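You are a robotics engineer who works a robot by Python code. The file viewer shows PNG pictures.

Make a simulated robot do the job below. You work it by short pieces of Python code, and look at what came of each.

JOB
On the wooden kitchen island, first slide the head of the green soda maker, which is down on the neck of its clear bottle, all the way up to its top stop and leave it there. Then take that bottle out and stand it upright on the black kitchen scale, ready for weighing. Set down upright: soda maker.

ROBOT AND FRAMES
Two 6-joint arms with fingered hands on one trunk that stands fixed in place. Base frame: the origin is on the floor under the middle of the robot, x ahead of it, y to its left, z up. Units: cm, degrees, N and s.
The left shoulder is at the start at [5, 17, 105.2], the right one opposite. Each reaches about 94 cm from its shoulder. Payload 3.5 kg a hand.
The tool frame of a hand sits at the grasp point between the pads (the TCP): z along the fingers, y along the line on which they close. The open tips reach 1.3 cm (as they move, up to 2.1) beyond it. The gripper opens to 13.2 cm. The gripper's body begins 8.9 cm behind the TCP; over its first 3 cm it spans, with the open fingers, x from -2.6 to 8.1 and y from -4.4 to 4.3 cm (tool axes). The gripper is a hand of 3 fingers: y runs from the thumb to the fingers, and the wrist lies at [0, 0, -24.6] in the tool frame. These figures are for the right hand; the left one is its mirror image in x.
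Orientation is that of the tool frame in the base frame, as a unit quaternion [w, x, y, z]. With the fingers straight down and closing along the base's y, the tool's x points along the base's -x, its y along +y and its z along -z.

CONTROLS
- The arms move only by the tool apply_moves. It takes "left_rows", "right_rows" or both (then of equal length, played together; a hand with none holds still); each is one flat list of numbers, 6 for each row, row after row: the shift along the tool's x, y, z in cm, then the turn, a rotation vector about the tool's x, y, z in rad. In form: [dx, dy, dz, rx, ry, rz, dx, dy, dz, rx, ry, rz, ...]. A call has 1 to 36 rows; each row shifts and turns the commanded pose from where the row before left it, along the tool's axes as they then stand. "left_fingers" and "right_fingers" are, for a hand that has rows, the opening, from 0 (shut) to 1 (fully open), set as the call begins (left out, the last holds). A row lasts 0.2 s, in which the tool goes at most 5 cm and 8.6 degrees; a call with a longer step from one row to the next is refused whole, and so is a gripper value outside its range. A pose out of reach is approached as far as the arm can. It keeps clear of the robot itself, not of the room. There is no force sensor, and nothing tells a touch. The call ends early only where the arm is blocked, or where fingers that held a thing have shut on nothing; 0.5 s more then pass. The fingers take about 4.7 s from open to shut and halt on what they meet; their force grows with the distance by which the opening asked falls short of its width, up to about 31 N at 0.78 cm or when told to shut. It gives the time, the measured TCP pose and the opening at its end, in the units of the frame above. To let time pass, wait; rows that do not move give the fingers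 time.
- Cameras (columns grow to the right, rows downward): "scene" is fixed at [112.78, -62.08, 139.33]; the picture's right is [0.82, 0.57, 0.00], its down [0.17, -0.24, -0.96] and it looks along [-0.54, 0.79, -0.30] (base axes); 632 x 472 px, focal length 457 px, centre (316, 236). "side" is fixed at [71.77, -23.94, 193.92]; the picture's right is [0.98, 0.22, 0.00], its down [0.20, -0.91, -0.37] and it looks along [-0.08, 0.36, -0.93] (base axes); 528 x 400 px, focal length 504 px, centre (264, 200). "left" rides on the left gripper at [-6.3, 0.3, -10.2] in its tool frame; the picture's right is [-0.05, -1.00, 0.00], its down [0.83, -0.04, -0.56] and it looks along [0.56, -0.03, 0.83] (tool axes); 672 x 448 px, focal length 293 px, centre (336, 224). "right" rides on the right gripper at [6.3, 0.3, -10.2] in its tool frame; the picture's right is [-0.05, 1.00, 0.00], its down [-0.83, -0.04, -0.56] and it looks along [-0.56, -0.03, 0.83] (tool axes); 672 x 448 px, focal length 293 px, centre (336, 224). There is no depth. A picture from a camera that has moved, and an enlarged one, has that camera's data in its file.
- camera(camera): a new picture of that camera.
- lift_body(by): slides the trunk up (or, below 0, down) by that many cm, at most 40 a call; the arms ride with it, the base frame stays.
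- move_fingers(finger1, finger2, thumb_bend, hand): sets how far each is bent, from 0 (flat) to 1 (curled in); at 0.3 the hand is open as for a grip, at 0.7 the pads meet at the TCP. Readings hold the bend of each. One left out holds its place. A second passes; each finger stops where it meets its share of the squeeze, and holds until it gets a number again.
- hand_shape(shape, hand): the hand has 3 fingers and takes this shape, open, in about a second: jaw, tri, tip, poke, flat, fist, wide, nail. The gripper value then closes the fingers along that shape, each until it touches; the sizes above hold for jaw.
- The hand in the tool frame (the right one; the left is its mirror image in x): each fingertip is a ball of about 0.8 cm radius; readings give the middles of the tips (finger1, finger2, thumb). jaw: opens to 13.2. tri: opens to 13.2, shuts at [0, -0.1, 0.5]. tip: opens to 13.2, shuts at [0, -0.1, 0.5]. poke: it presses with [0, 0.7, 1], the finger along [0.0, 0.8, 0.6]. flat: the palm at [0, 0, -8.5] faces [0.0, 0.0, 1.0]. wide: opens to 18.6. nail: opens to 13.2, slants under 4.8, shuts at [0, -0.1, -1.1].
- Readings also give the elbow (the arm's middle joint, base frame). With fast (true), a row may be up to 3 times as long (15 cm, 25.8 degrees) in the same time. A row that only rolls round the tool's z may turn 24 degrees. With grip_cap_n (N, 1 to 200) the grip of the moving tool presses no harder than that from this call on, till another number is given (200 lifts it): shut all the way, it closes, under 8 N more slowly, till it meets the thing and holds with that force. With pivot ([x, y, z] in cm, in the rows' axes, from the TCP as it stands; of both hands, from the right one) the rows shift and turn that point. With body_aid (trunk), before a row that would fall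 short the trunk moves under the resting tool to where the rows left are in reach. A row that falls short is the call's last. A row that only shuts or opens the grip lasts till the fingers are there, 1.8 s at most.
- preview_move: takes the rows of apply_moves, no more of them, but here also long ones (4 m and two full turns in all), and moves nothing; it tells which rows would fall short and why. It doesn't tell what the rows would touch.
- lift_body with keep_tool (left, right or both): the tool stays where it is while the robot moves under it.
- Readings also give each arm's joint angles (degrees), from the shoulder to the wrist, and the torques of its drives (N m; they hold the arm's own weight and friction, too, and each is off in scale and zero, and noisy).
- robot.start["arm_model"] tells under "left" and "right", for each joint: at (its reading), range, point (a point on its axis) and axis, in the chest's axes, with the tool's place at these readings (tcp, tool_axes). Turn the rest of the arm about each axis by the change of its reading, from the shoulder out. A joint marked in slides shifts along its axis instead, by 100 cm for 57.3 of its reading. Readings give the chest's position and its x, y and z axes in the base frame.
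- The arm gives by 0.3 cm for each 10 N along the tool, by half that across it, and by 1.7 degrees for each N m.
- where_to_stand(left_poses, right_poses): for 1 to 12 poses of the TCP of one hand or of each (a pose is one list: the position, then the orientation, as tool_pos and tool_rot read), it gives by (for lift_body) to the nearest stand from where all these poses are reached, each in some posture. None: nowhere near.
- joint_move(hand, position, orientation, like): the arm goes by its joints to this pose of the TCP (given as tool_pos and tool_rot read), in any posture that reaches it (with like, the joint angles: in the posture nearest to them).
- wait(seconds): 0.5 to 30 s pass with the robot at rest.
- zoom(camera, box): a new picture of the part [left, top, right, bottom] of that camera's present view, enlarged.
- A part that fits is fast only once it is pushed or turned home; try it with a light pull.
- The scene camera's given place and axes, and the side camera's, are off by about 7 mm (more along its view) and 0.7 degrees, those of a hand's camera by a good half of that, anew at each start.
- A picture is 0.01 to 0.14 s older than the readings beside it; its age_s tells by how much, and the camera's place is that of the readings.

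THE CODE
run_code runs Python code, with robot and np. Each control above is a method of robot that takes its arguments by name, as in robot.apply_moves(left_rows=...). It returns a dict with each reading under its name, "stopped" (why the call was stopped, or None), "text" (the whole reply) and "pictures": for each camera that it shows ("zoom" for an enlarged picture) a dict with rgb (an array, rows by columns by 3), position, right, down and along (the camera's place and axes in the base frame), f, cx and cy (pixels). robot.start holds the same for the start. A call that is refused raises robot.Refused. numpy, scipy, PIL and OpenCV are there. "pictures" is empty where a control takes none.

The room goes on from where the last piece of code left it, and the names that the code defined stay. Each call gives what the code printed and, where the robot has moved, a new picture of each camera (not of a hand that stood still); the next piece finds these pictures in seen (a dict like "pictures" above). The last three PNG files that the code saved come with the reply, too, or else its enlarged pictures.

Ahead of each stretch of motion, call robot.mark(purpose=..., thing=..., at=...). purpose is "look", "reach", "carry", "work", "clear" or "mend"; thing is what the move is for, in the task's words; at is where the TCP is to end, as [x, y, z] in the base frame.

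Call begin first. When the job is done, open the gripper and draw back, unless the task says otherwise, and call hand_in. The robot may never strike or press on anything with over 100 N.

Request:
begin()

```text
The code runs in /workdir/runs/start0.
time_s: 0.0
left_tool_pos: [68.35, 17.0, 109.33]
left_tool_rot: [0.0, 0.0, 1.0, 0.0]
left_finger_gap: 13.18
left_shape: jaw
left_bend: [0.3, 0.3, 0.3]
left_fingertips: [[-1.12, 7.45, 0.55], [1.25, 7.37, 0.46], [0.02, -7.5, 0.33]]
left_joint angles: [0.0, 114.5, 0.0, 15.7, 0.0, -114.5, 90.0]
left_joint torques: [0.88, 13.09, 1.95, 11.51, -0.08, 0.12, -0.01]
left_elbow: [59.09, 17.03, 129.92]
right_tool_pos: [68.3, -17.1, 107.82]
right_tool_rot: [-0.001, -0.001, 1.0, -0.001]
right_finger_gap: 13.18
right_shape: jaw
right_bend: [0.3, 0.3, 0.3]
right_fingertips: [[1.23, 7.46, 0.52], [-1.22, 7.44, 0.5], [-0.03, -7.53, 0.32]]
right_joint angles: [0.0, 113.5, 0.0, 15.4, 0.0, -113.5, -90.0]
right_joint torques: [0.73, 14.19, 0.57, 9.53, 0.14, 0.02, 0.01]
right_elbow: [59.04, -16.86, 128.95]
trunk travel left (down, up): [-53.7, 17.3]
chest position: [0.14, 0.08, 105.13]
chest axes: [[1.0, 0.0, -0.0012], [0.0, 1.0, 0.0], [0.0012, 0.0, 1.0]]
at 0 s; pictures: scene, right, left, side
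```

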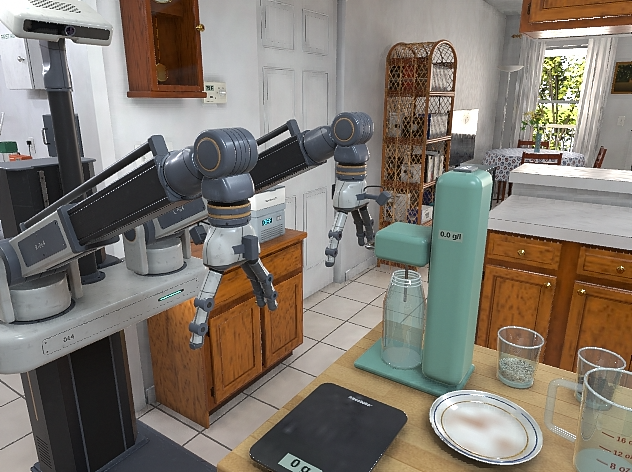

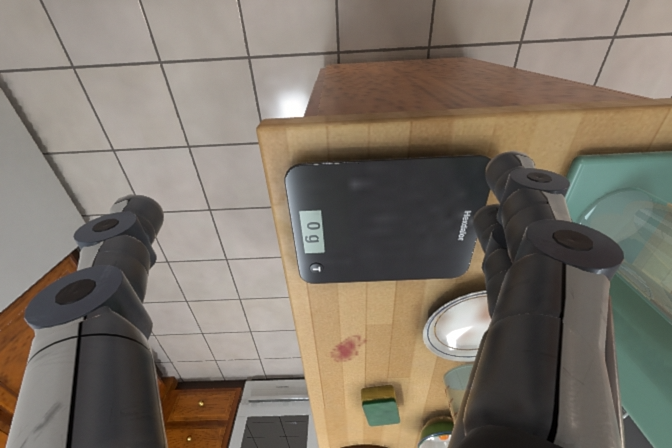

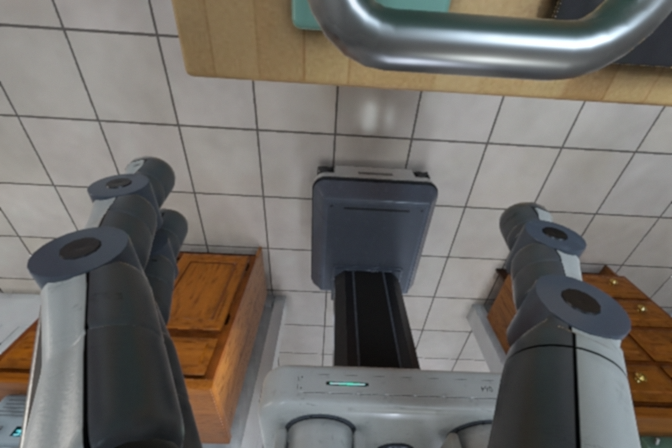

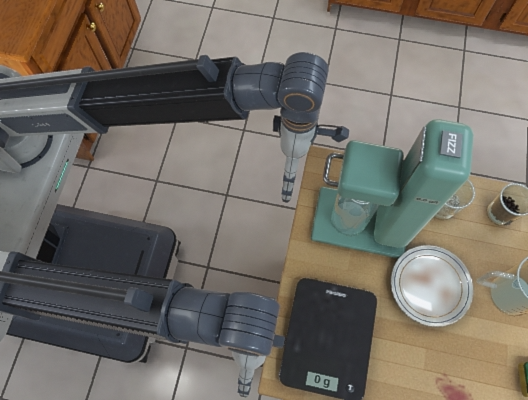

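```python
import json
from PIL import Image
print(robot.start.keys())
print(robot.start['arm_model'])
for k,p in robot.start['pictures'].items():
    print(k,{a:b for a,b in p.items() if a!='rgb'})
z1=robot.zoom(camera='scene',box=[340,150,520,400])['pictures']['zoom']
z2=robot.zoom(camera='side',box=[300,110,490,270])['pictures']['zoom']
print({a:b for a,b in z1.items() if a!='rgb'},z1['rgb'].shape)
print({a:b for a,b in z2.items() if a!='rgb'},z2['rgb'].shape)
```

```text
dict_keys(['stopped', 'text', 'time_s', 'left_tool_pos', 'left_tool_rot', 'left_finger_gap', 'left_shape', 'left_bend', 'left_fingertips', 'left_joint angles', 'left_joint torques', 'left_elbow', 'right_tool_pos', 'right_tool_rot', 'right_finger_gap', 'right_shape', 'right_bend', 'right_fingertips', 'right_joint angles', 'right_joint torques', 'right_elbow', 'trunk travel left (down, up)', 'chest position', 'chest axes', 'pictures', 'arm_model'])
{'left': {'at': [0.0, 114.54, 0.0, 15.74, -0.01, -114.51, 89.99], 'range': [[-107.0, 107.0], [38.0, 138.0], [0.0, 0.0], [0.0, 16.0], [-164.0, 164.0], [-115.0, 115.0], [-172.0, 172.0]], 'point': [[4.89, 17.0, -12.92], [4.87, 17.0, 0.08], [32.15, 17.0, 12.57], [58.95, 17.0, 24.85], [58.95, 17.0, 24.85], [68.04, 17.0, 29.01], [68.05, 17.0, 22.51]], 'axis': [[-0.0012, 0.0, 1.0], [0.0, -1.0, 0.0], [0.0, 0.0, 0.0], [0.9092, 0.0, 0.4164], [-0.9092, 0.0, -0.4164], [0.0, -1.0, -0.0001], [-0.0016, -0.0001, 1.0]], 'slides': [False, False, False, True, False, False, False], 'tcp': [68.08, 17.0, 4.38], 'tool_axes': [[-1.0, 0.0002, -0.0016], [0.0002, 1.0, 0.0001], [0.0016, 0.0001, -1.0]]}, 'right': {'at': [0.0, 113.52, 0.0, 15.41, 0.0, -113.51, -90.0], 'range': [[-107.0, 107.0], [38.0, 138.0], [0.0, 0.0], [0.0, 16.0], [-164.0, 164.0], [-115.0, 115.0], [-172.0, 172.0]], 'point':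 [[4.89, -17.0, -12.92], [4.87, -17.0, 0.08], [32.36, -17.0, 12.09], [58.84, -17.0, 23.65], [58.84, -17.0, 23.65], [68.0, -17.0, 27.65], [68.01, -17.0, 21.15]], 'axis': [[0.0012, 0.0, -1.0], [0.0, -1.0, 0.0], [0.0, 0.0, 0.0], [0.9164, 0.0, 0.4002], [0.9164, 0.0, 0.4002], [0.0, -1.0, 0.0], [0.0014, 0.0, -1.0]], 'slides': [False, False, False, True, False, False, False], 'tcp': [68.04, -17.0, 3.02], 'tool_axes': [[-1.0, 0.0001, -0.0014], [0.0001, 1.0, 0.0], [0.0014, 0.0, -1.0]]}}
scene {'position': array([112.78, -62.08, 139.33]), 'right': array([0.8226, 0.5686, 0.    ]), 'down': array([ 0.1679, -0.2428, -0.9554]), 'along': array([-0.5433,  0.7859, -0.2952]), 'f': 457.1, 'cx': 316.0, 'cy': 236.0, 'age_s': 0.075}
right {'position': array([ 62.01, -16.67, 118.17]), 'right': array([ 0.051 ,  0.9987, -0.0015]), 'down': array([ 0.8312, -0.0417,  0.5544]), 'along': array([ 0.5537, -0.0295, -0.8322]), 'f': 293.1, 'cx': 336.0, 'cy': 224.0, 'age_s': 0.044}
left {'position': array([ 74.8 ,  17.27, 119.49]), 'right': array([ 5.180e-02, -9.987e-01, -9.000e-04]), 'down': array([-0.8311, -0.0436,  0.5544]), 'along': array([-0.5537, -0.028 , -0.8323]), 'f': 293.1, 'cx': 336.0, 'cy': 224.0, 'age_s': 0.022}
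side {'position': array([ 71.77, -23.94, 193.92]), 'right': array([0.9759, 0.2181, 0.    ]), 'down': array([ 0.2028, -0.9076, -0.3675]), 'along': array([-0.0801,  0.3587, -0.93  ]), 'f': 503.6, 'cx': 264.0, 'cy': 200.0, 'age_s': 0.059}
{'position': array([112.78, -62.08, 139.33]), 'right': array([0.8226, 0.5686, 0.    ]), 'down': array([ 0.1679, -0.2428, -0.9554]), 'along': array([-0.5433,  0.7859, -0.2952]), 'f': 863.0, 'cx': 100.8, 'cy': 162.4, 'age_s': 0.075} (472, 632, 3)
{'position': array([ 71.77, -23.94, 193.92]), 'right': array([0.9759, 0.2181, 0.    ]), 'down': array([ 0.2028, -0.9076, -0.3675]), 'along': array([-0.0801,  0.3587, -0.93  ]), 'f': 1259.1, 'cx': -63.5, 'cy': 225.0, 'age_s': 0.059} (400, 528, 3)
at 0 s; pictures: 002_zoom.png, 003_zoom.png
```

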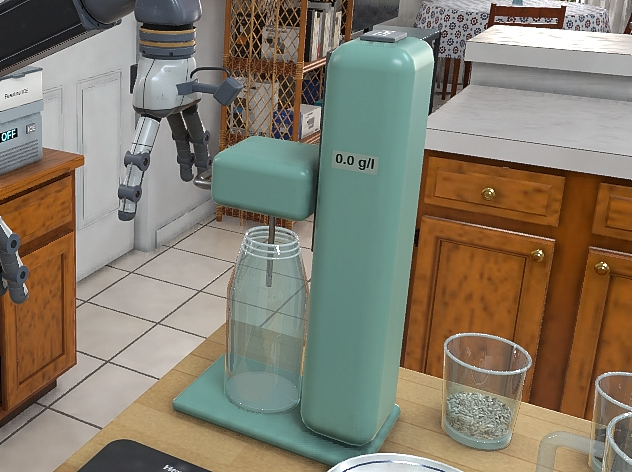

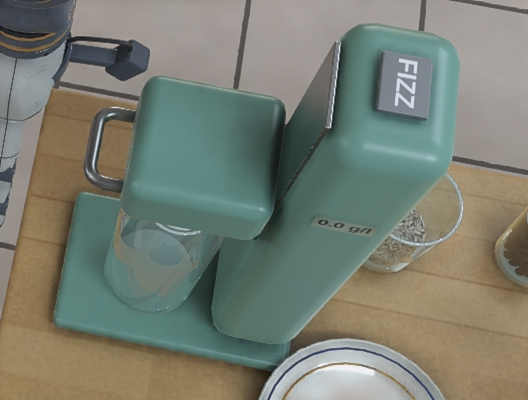

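```python
def Z(cam,box,name=None,scale=1):
    p=robot.zoom(camera=cam,box=box)['pictures']['zoom']
    if name:
        im=Image.fromarray(p['rgb'])
        if scale!=1: im=im.resize((im.width*scale,im.height*scale),Image.LANCZOS)
        im.save(name)
    return p
def ray(p,u,v):
    d=p['along']+p['right']*(u-p['cx'])/p['f']+p['down']*(v-p['cy'])/p['f']
    return np.array(p['position'],float),d/np.linalg.norm(d)
def tri(*obs):
    A=np.zeros((3,3));b=np.zeros(3);rs=[]
    for p,u,v in obs:
        o,d=ray(p,u,v);M=np.eye(3)-np.outer(d,d);A+=M;b+=M@o;rs.append((o,M))
    x=np.linalg.solve(A,b)
    return x.round(2),[round(float(np.linalg.norm(M@(x-o))),2) for o,M in rs]
def proj(p,x):
    d=np.array(x,float)-p['position'];z=d@p['along']
    return np.array([p['cx']+p['f']*(d@p['right'])/z,p['cy']+p['f']*(d@p['down'])/z])
def onz(p,u,v,z):
    o,d=ray(p,u,v);return (o+d*(z-o[2])/d[2]).round(2)
S0=robot.start['pictures']
a=Z('scene',[355,200,465,300],'a.png',2)
b=Z('side',[315,130,415,225],'b.png',2)
c=Z('scene',[340,300,480,400],'c.png',2)
```

```text
at 0 s; pictures: a.png, b.png, c.png
```

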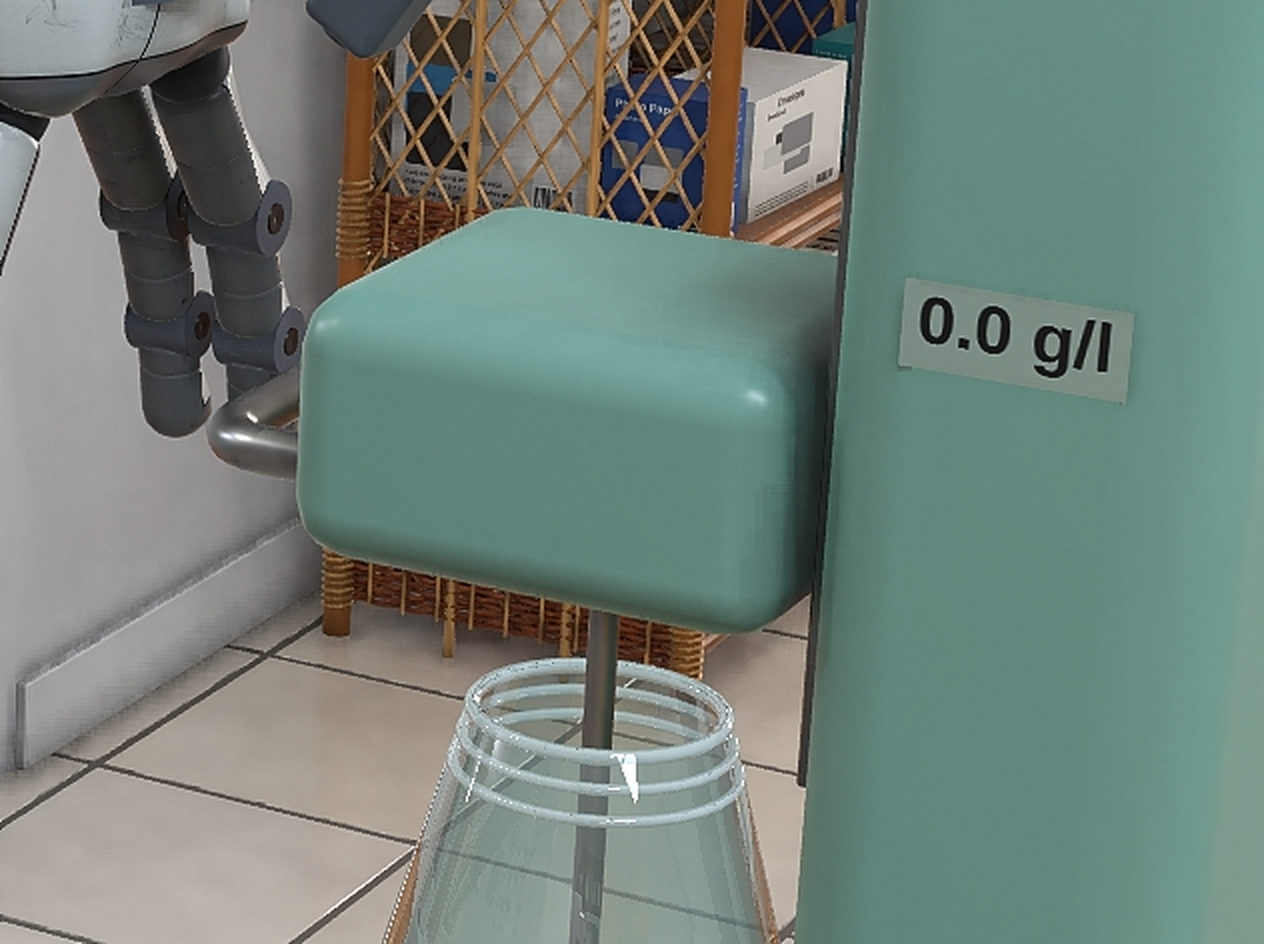

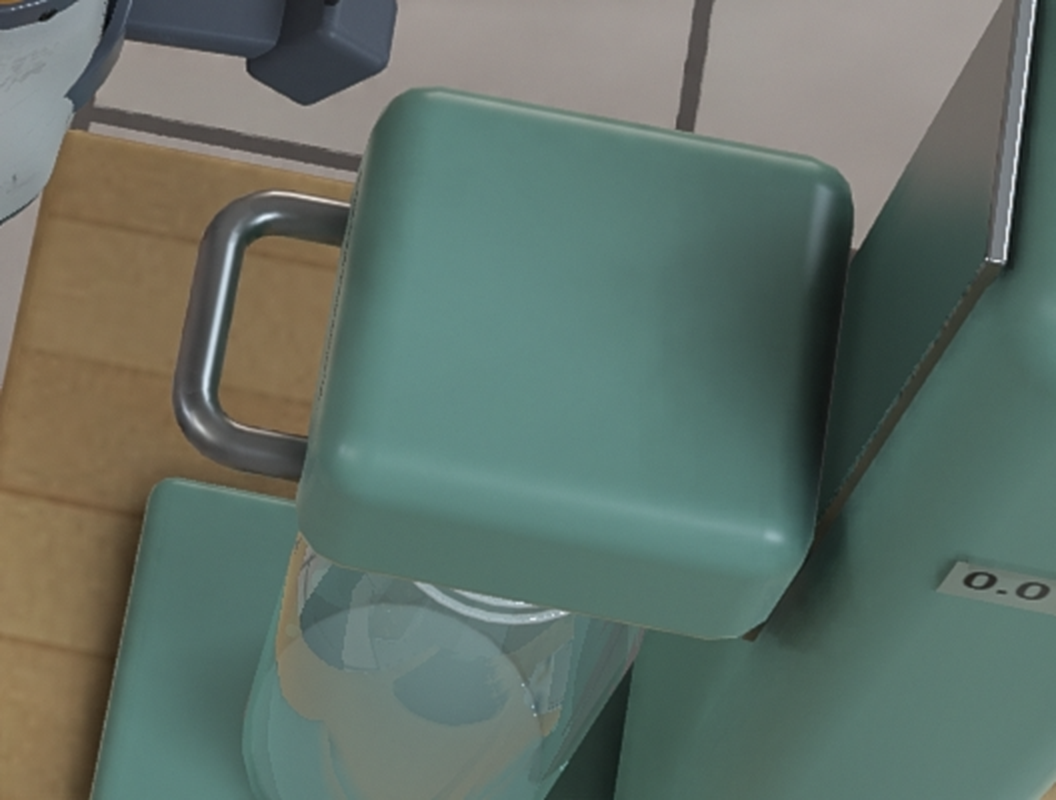

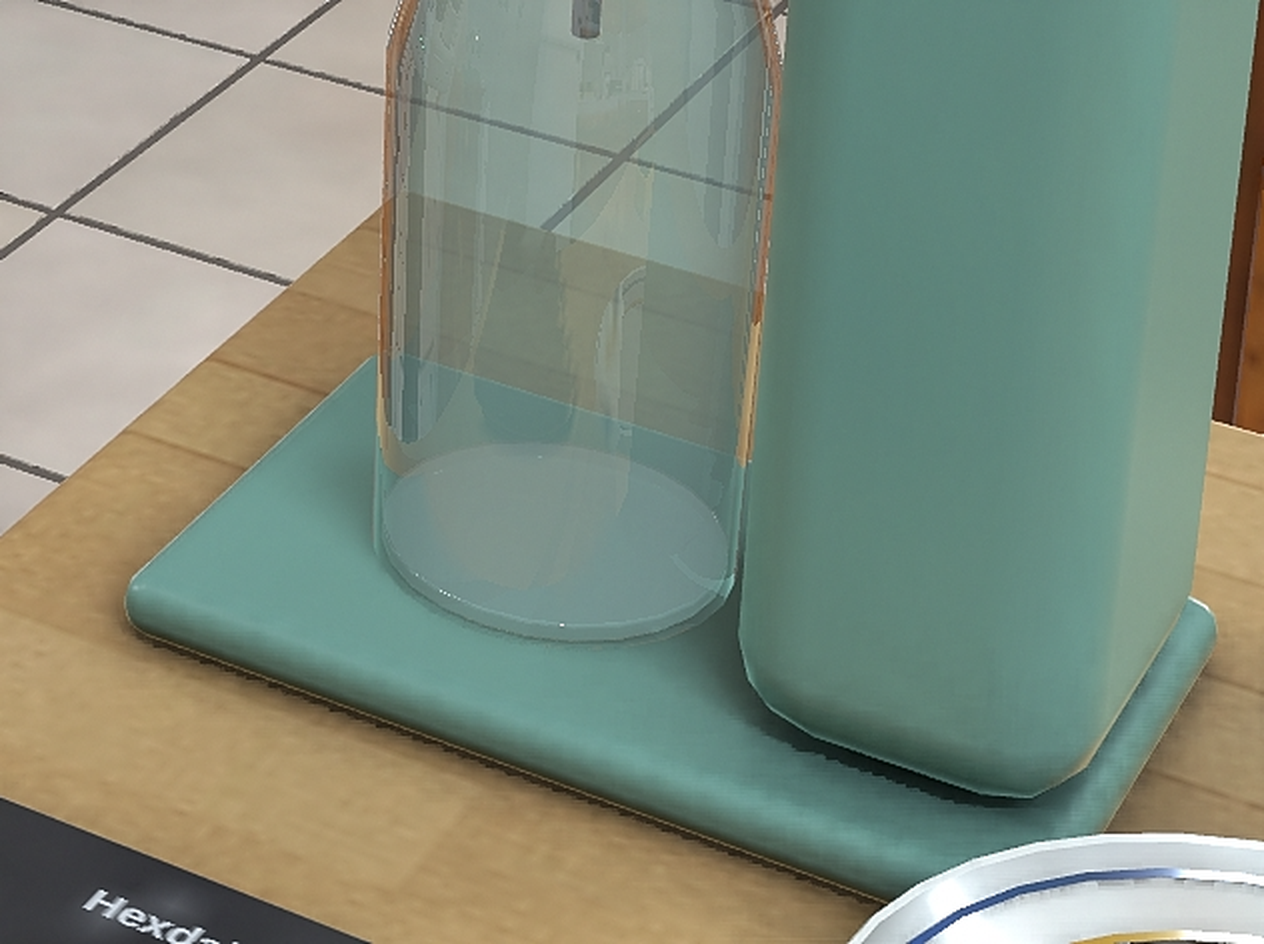

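```python
sc,sd,L,R=S0['scene'],S0['side'],S0['left'],S0['right']
print('handle corner -y',tri((a,236/2,437/2),(b,208/2,432/2)), tri((a,236/2,437/2),(b,208/2,432/2),(L,612,33)))
print('handle corner +y',tri((b,238/2,222/2),(L,350,27)))
print('handle mid',tri((b,210/2,318/2),(L,478,44)))
print('base corner near',tri((c,130/2,590/2),(z2,55,321),(R,573,158)))
print('base corner far',tri((c,375/2,355/2),(b,155/2,482/2),(L,295,26)))
print('table corner +y',tri((b,68/2,130/2),(L,188,74),(c,400/2,190/2)))
print('table corner -y',tri((R,260,121),(sc,217,464),(sd,259,394)))
print('label',tri((a,902/2,367/2),(z2,310,225)))
print('fizz',tri((z1,384,35),(z2,404,85)))
print('head top spec',tri((a,325/2,325/2),(b,345/2,455/2)),tri((a,752/2,397/2),(b,772/2,537/2)))
print('bottle bottom',tri((c,556/2,535/2),(z2,152,268)))
print('plate top', tri((z2,330,128),(z1,329,50)))
print('plate bot', tri((b,750/2,638/2),(a,802/2,785/2)))
print('scale text',tri((sc,360,401),(sd,336,293),(R,464,225)))
print('scale 0g',tri((sc,299,466),(sd,322,381),(R,312,232)))
d=Z('scene',[230,360,430,472],'d.png',2)
e=Z('side',[260,260,400,400],'e.png',2)
f=Z('right',[470,100,672,330],'f.png',2)
```

```text
handle corner -y (array([ 74.1 ,  13.16, 111.57]), [0.94, 0.94]) (array([ 74.58,  12.24, 112.42]), [1.16, 1.07, 0.6])
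handle corner +y (array([ 74.68,  17.1 , 114.83]), [0.15, 0.15])
handle mid (array([ 74.54,  15.1 , 114.22]), [0.18, 0.18])
base corner near (array([74.41,  8.98, 87.94]), [1.14, 1.35, 0.87])
base corner far (array([74.24, 21.31, 88.34]), [1.25, 1.27, 0.69])
table corner +y (array([69.71, 32.32, 86.61]), [1.26, 0.61, 1.36])
table corner -y (array([ 69.84, -24.48,  86.83]), [0.6, 0.87, 1.45])
label (array([ 88.51,  10.95, 116.26]), [0.82, 0.82])
fizz (array([ 90.4 ,  15.87, 127.76]), [0.71, 0.71])
head top spec (array([ 76.74,  11.78, 114.8 ]), [0.97, 0.97]) (array([ 85.44,  11.93, 114.88]), [0.88, 0.88])
bottle bottom (array([81.33, 16.27, 88.2 ]), [1.16, 1.16])
plate top (array([ 86.68,  12.74, 126.5 ]), [0.79, 0.79])
plate bot (array([ 86.65,  13.04, 106.99]), [0.95, 0.95])
scale text (array([81.67, -1.95, 89.19]), [1.08, 1.33, 0.75])
scale 0g (array([ 81.72, -19.83,  89.6 ]), [1.0, 1.59, 0.79])
at 0 s; pictures: d.png, e.png, f.png
```

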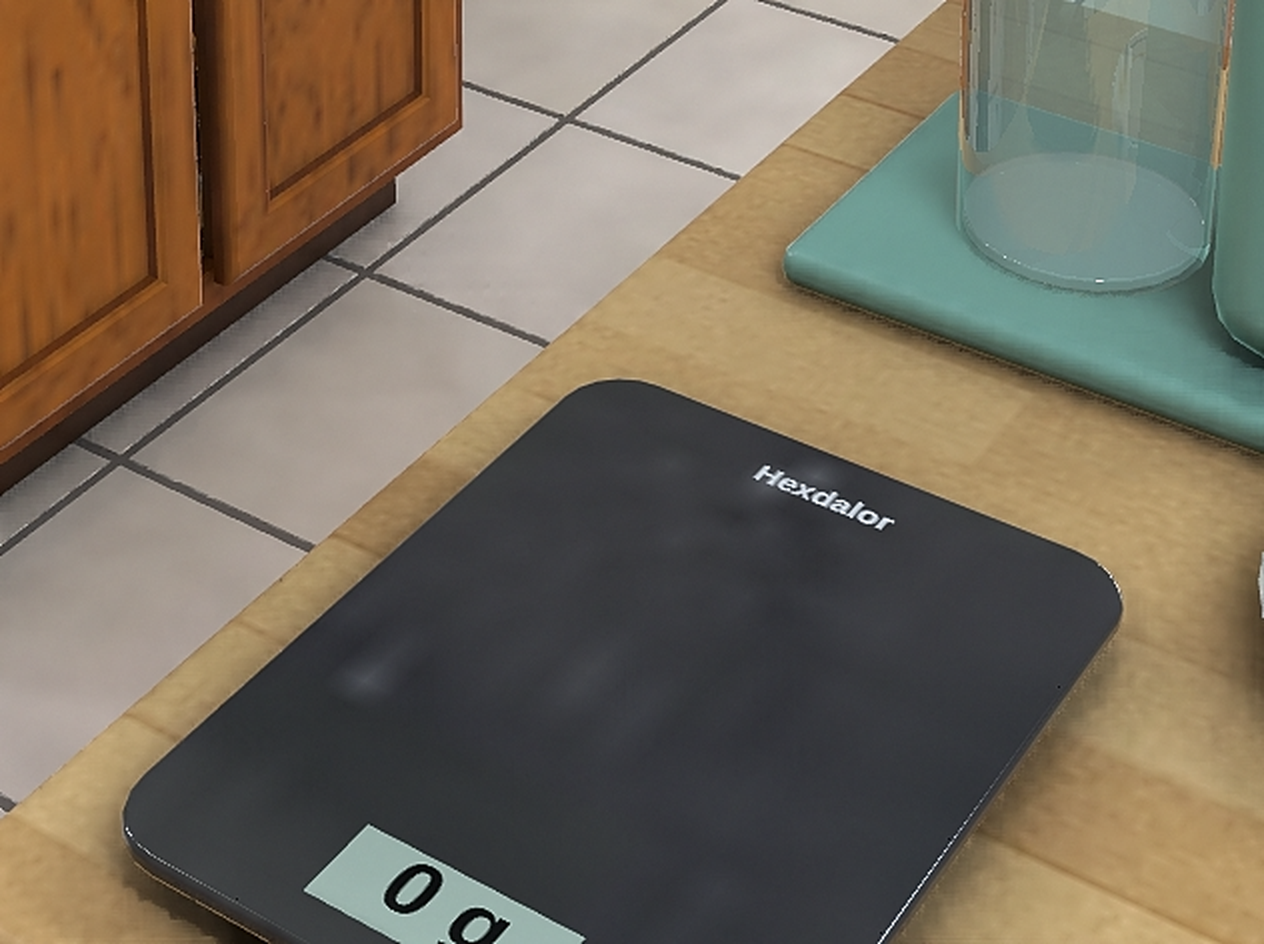

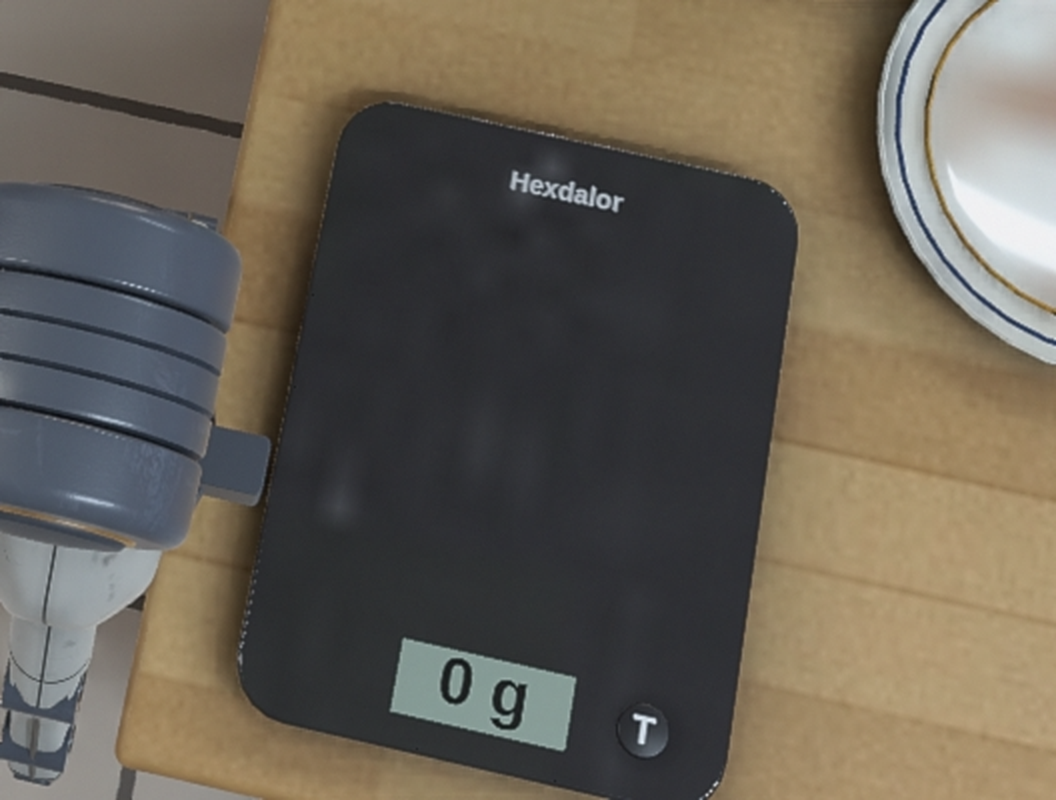

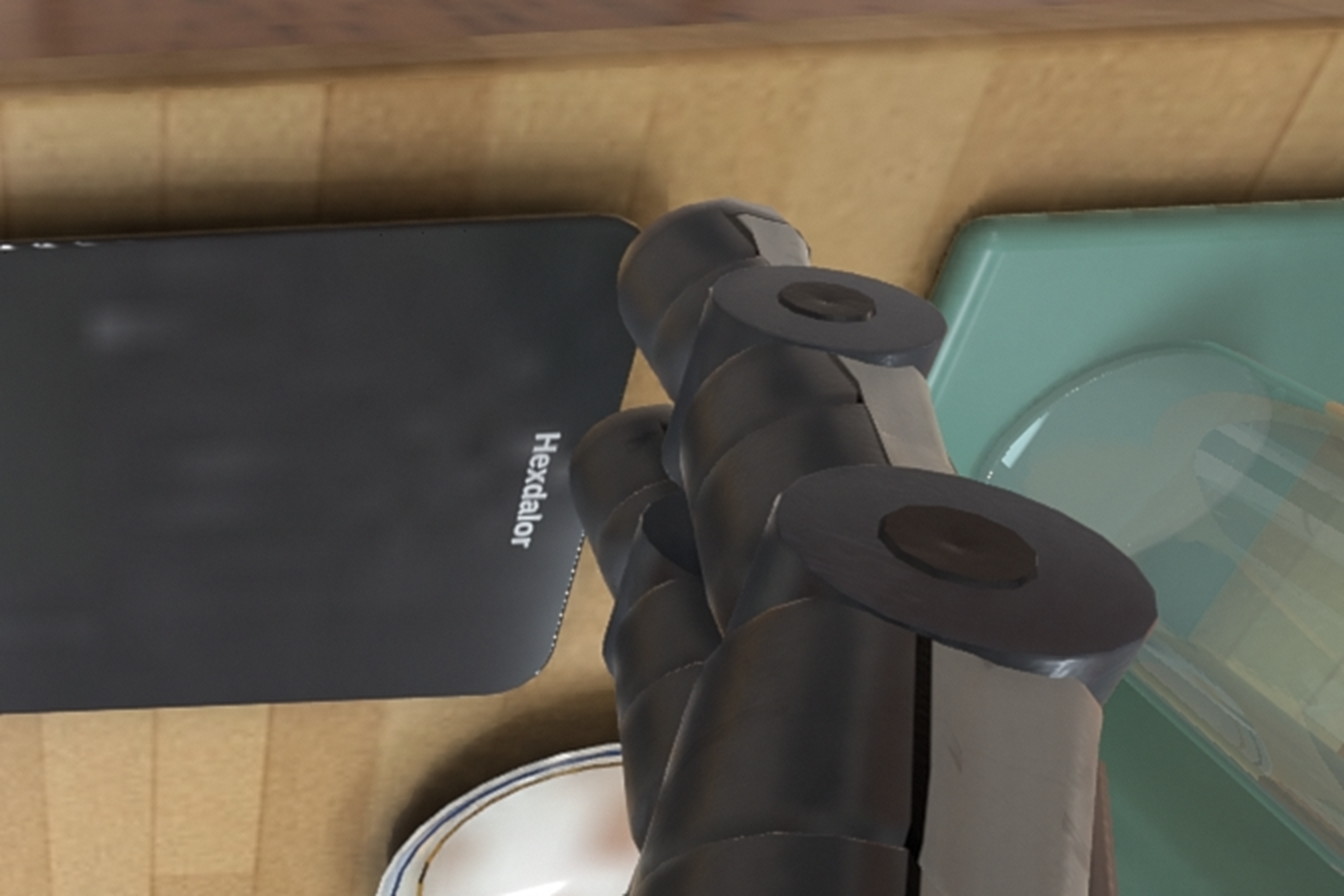

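```python
g=Z('scene',[170,260,300,360],'g.png',2)
h=Z('scene',[305,195,405,275],'h.png',2)
i_=Z('side',[250,110,370,210],'i.png',2)
from scipy.spatial.transform import Rotation as Rot
def Rq(q): return Rot.from_quat([q[1],q[2],q[3],q[0]]).as_matrix()
def qR(M):
    x,y,z,w=Rot.from_matrix(M).as_quat();return [float(w),float(x),float(y),float(z)]
st=robot.start
tips={}
for hnd in('left','right'):
    M=Rq(st[hnd+'_tool_rot']);P=np.array(st[hnd+'_tool_pos'])
    tips[hnd]=[P+M@np.array(t) for t in st[hnd+'_fingertips']]
    for t in tips[hnd]:
        print(hnd,t.round(2),'g',(proj(g,t)*2).round(),'h',(proj(h,t)*2).round(),'i',(proj(i_,t)*2).round(),'e',(proj(e,t)*2).round(),'own',proj(S0[hnd],t).round(1))
```

```text
left [ 69.47  24.45 108.78] g [1979. -188.] h [900. 532.] i [506. 174.] e [ 398. -732.] own [149.1 178.2]
left [ 67.1   24.37 108.87] g [1888. -208.] h [786. 507.] i [409. 157.] e [ 329. -745.] own [166.1 228.6]
left [ 68.33   9.5  109.  ] g [1596.  -27.] h [421. 733.] i [334. 727.] e [ 275. -338.] own [509.9 221.7]
right [ 67.05  -9.64 107.29] g [951. 357.] h [-385. 1213.] i [  91. 1558.] e [101. 256.] own [519.6 170.3]
right [ 69.5   -9.66 107.3 ] g [1060.  390.] h [-249. 1255.] i [ 202. 1584.] e [181. 274.] own [503. 222.]
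right [ 68.34 -24.63 107.51] g [351. 722.] h [-1135.  1670.] i [ -15. 2308.] e [ 26. 792.] own [159.1 216.8]
at 0 s; pictures: g.png, h.png, i.png
```

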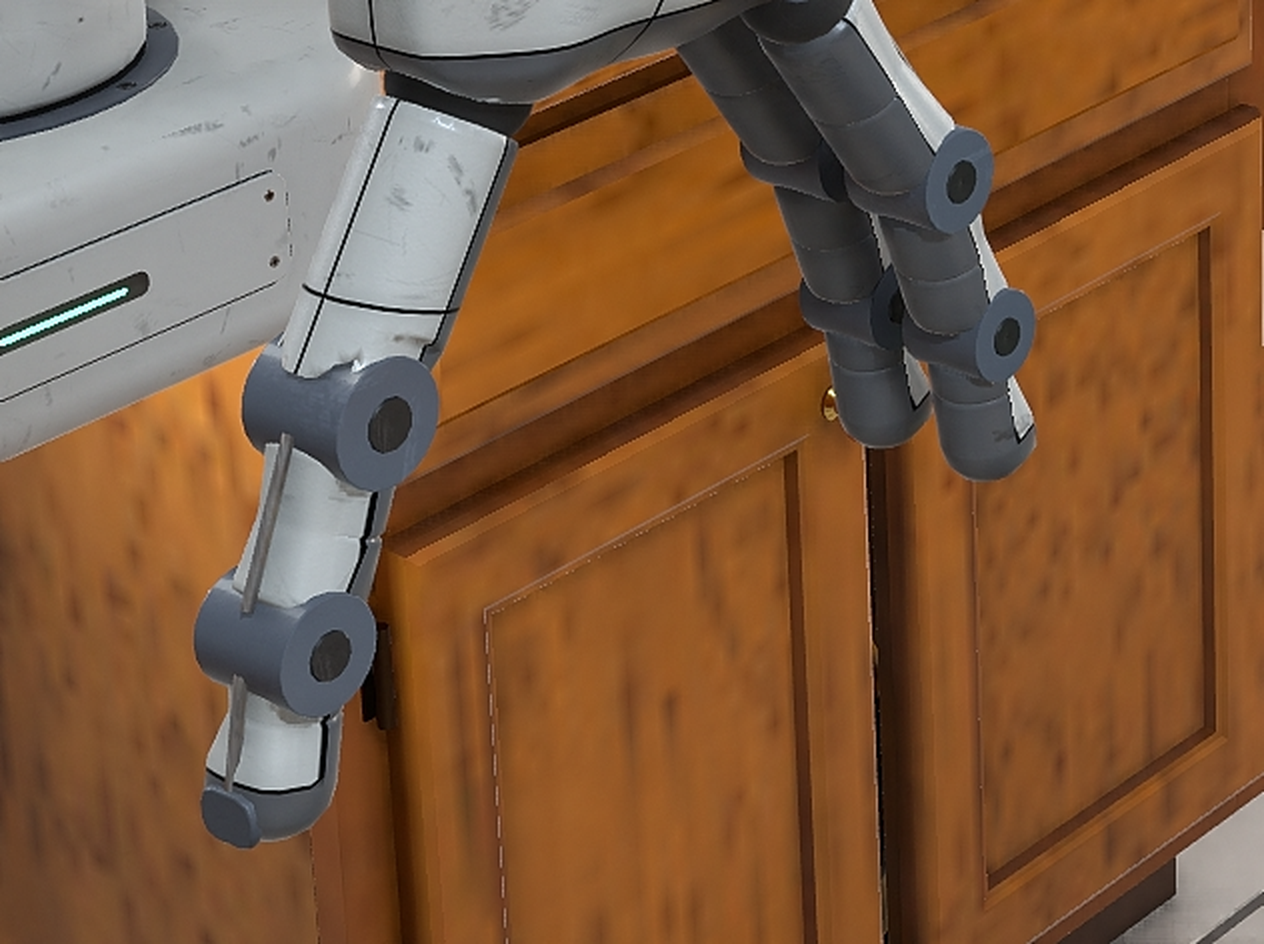

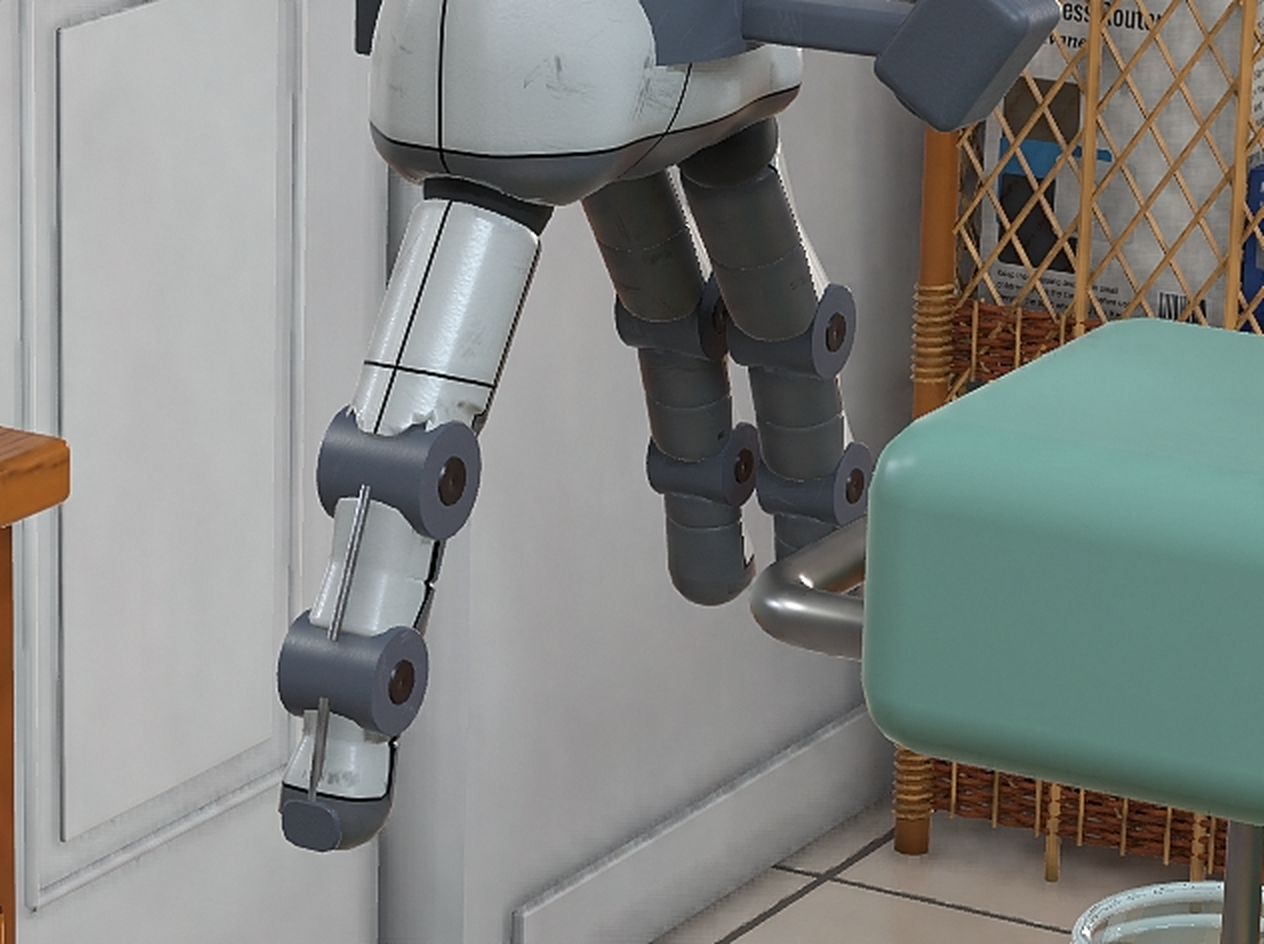

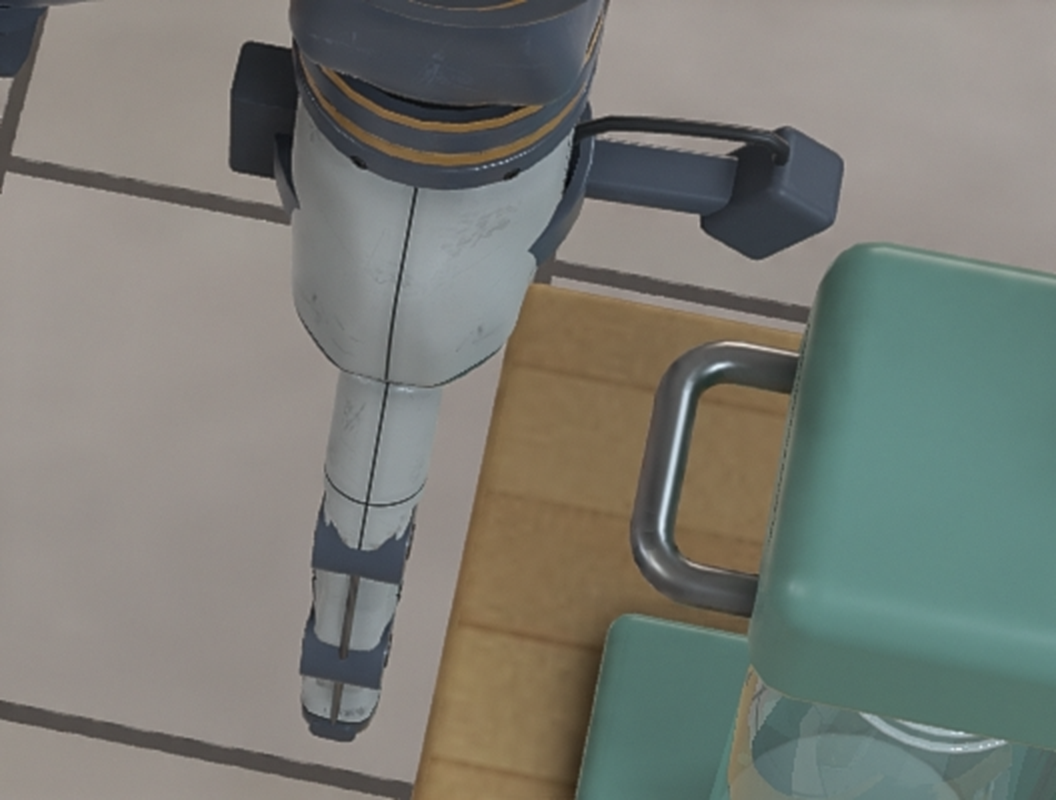

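```python
def up(p,name,s=2):
    Image.fromarray(p['rgb']).resize((p['rgb'].shape[1]*s,p['rgb'].shape[0]*s),Image.LANCZOS).save(name)
j=Z('right',[240,100,540,300],'j.png',2)
up(L,'L.png');up(R,'R.png')
```

```text
at 0 s; pictures: j.png, L.png, R.png
```

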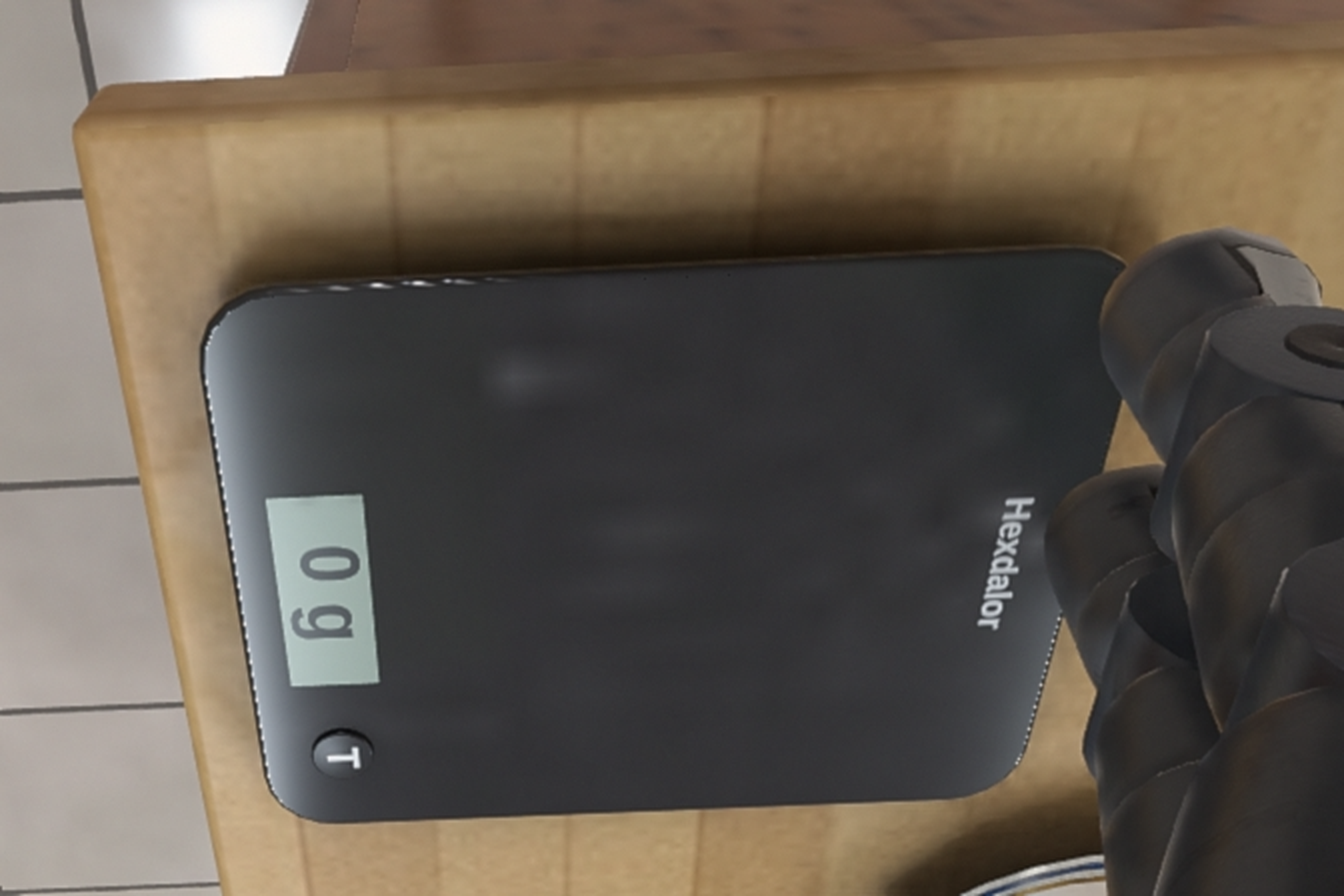

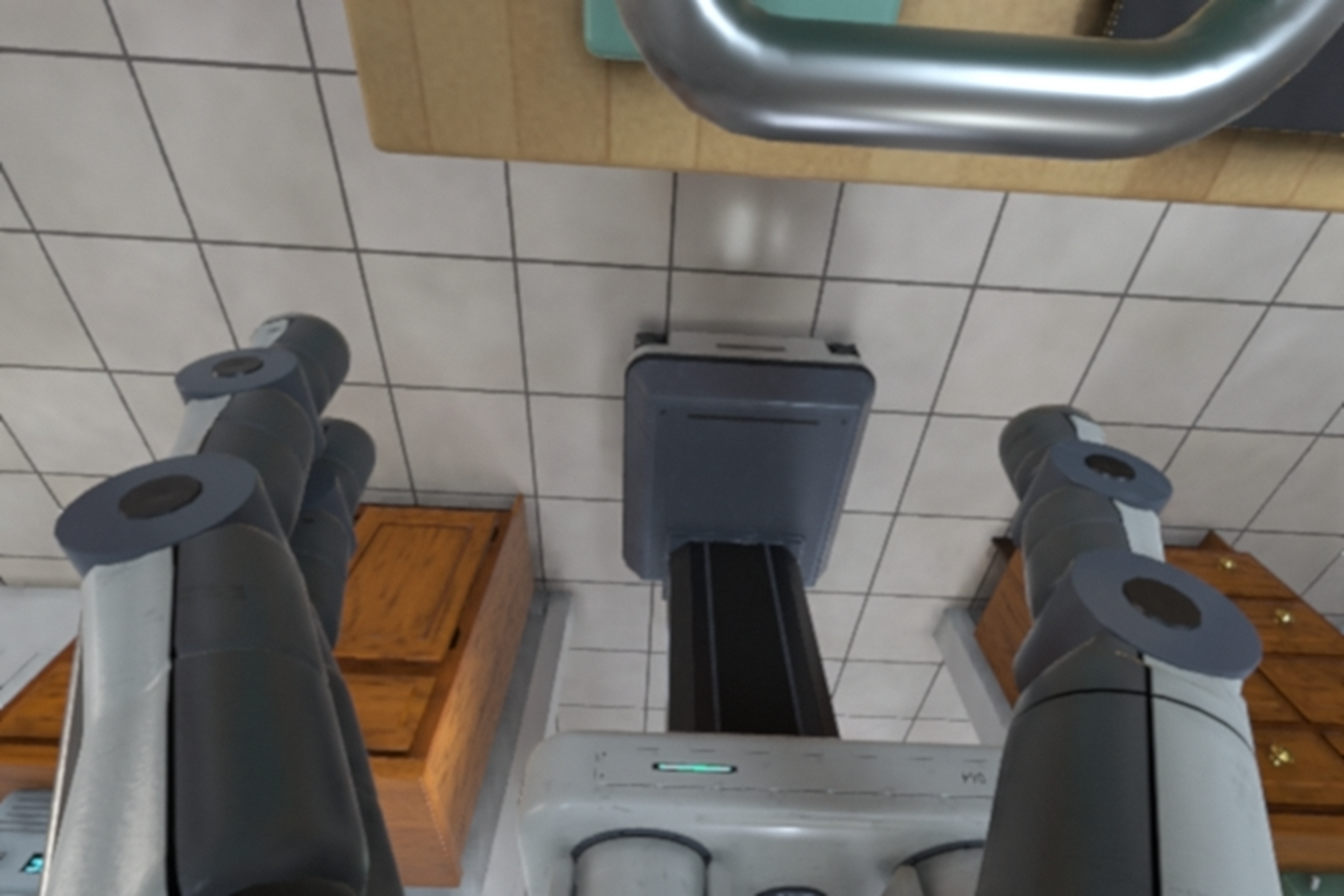

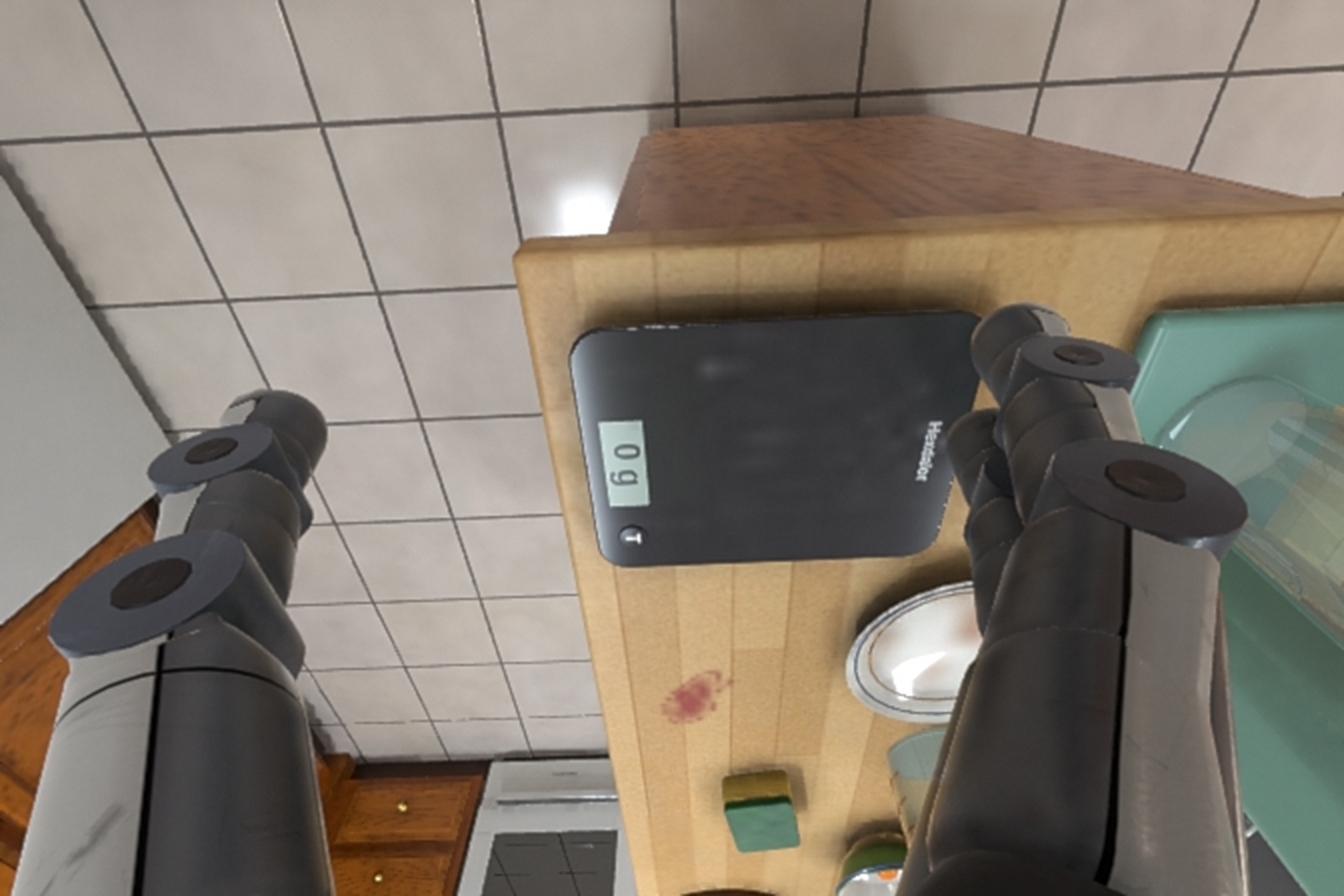

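```python
up(sc,'sc.png');up(sd,'sd.png')
```

```text
at 0 s; pictures: sc.png, sd.png
```

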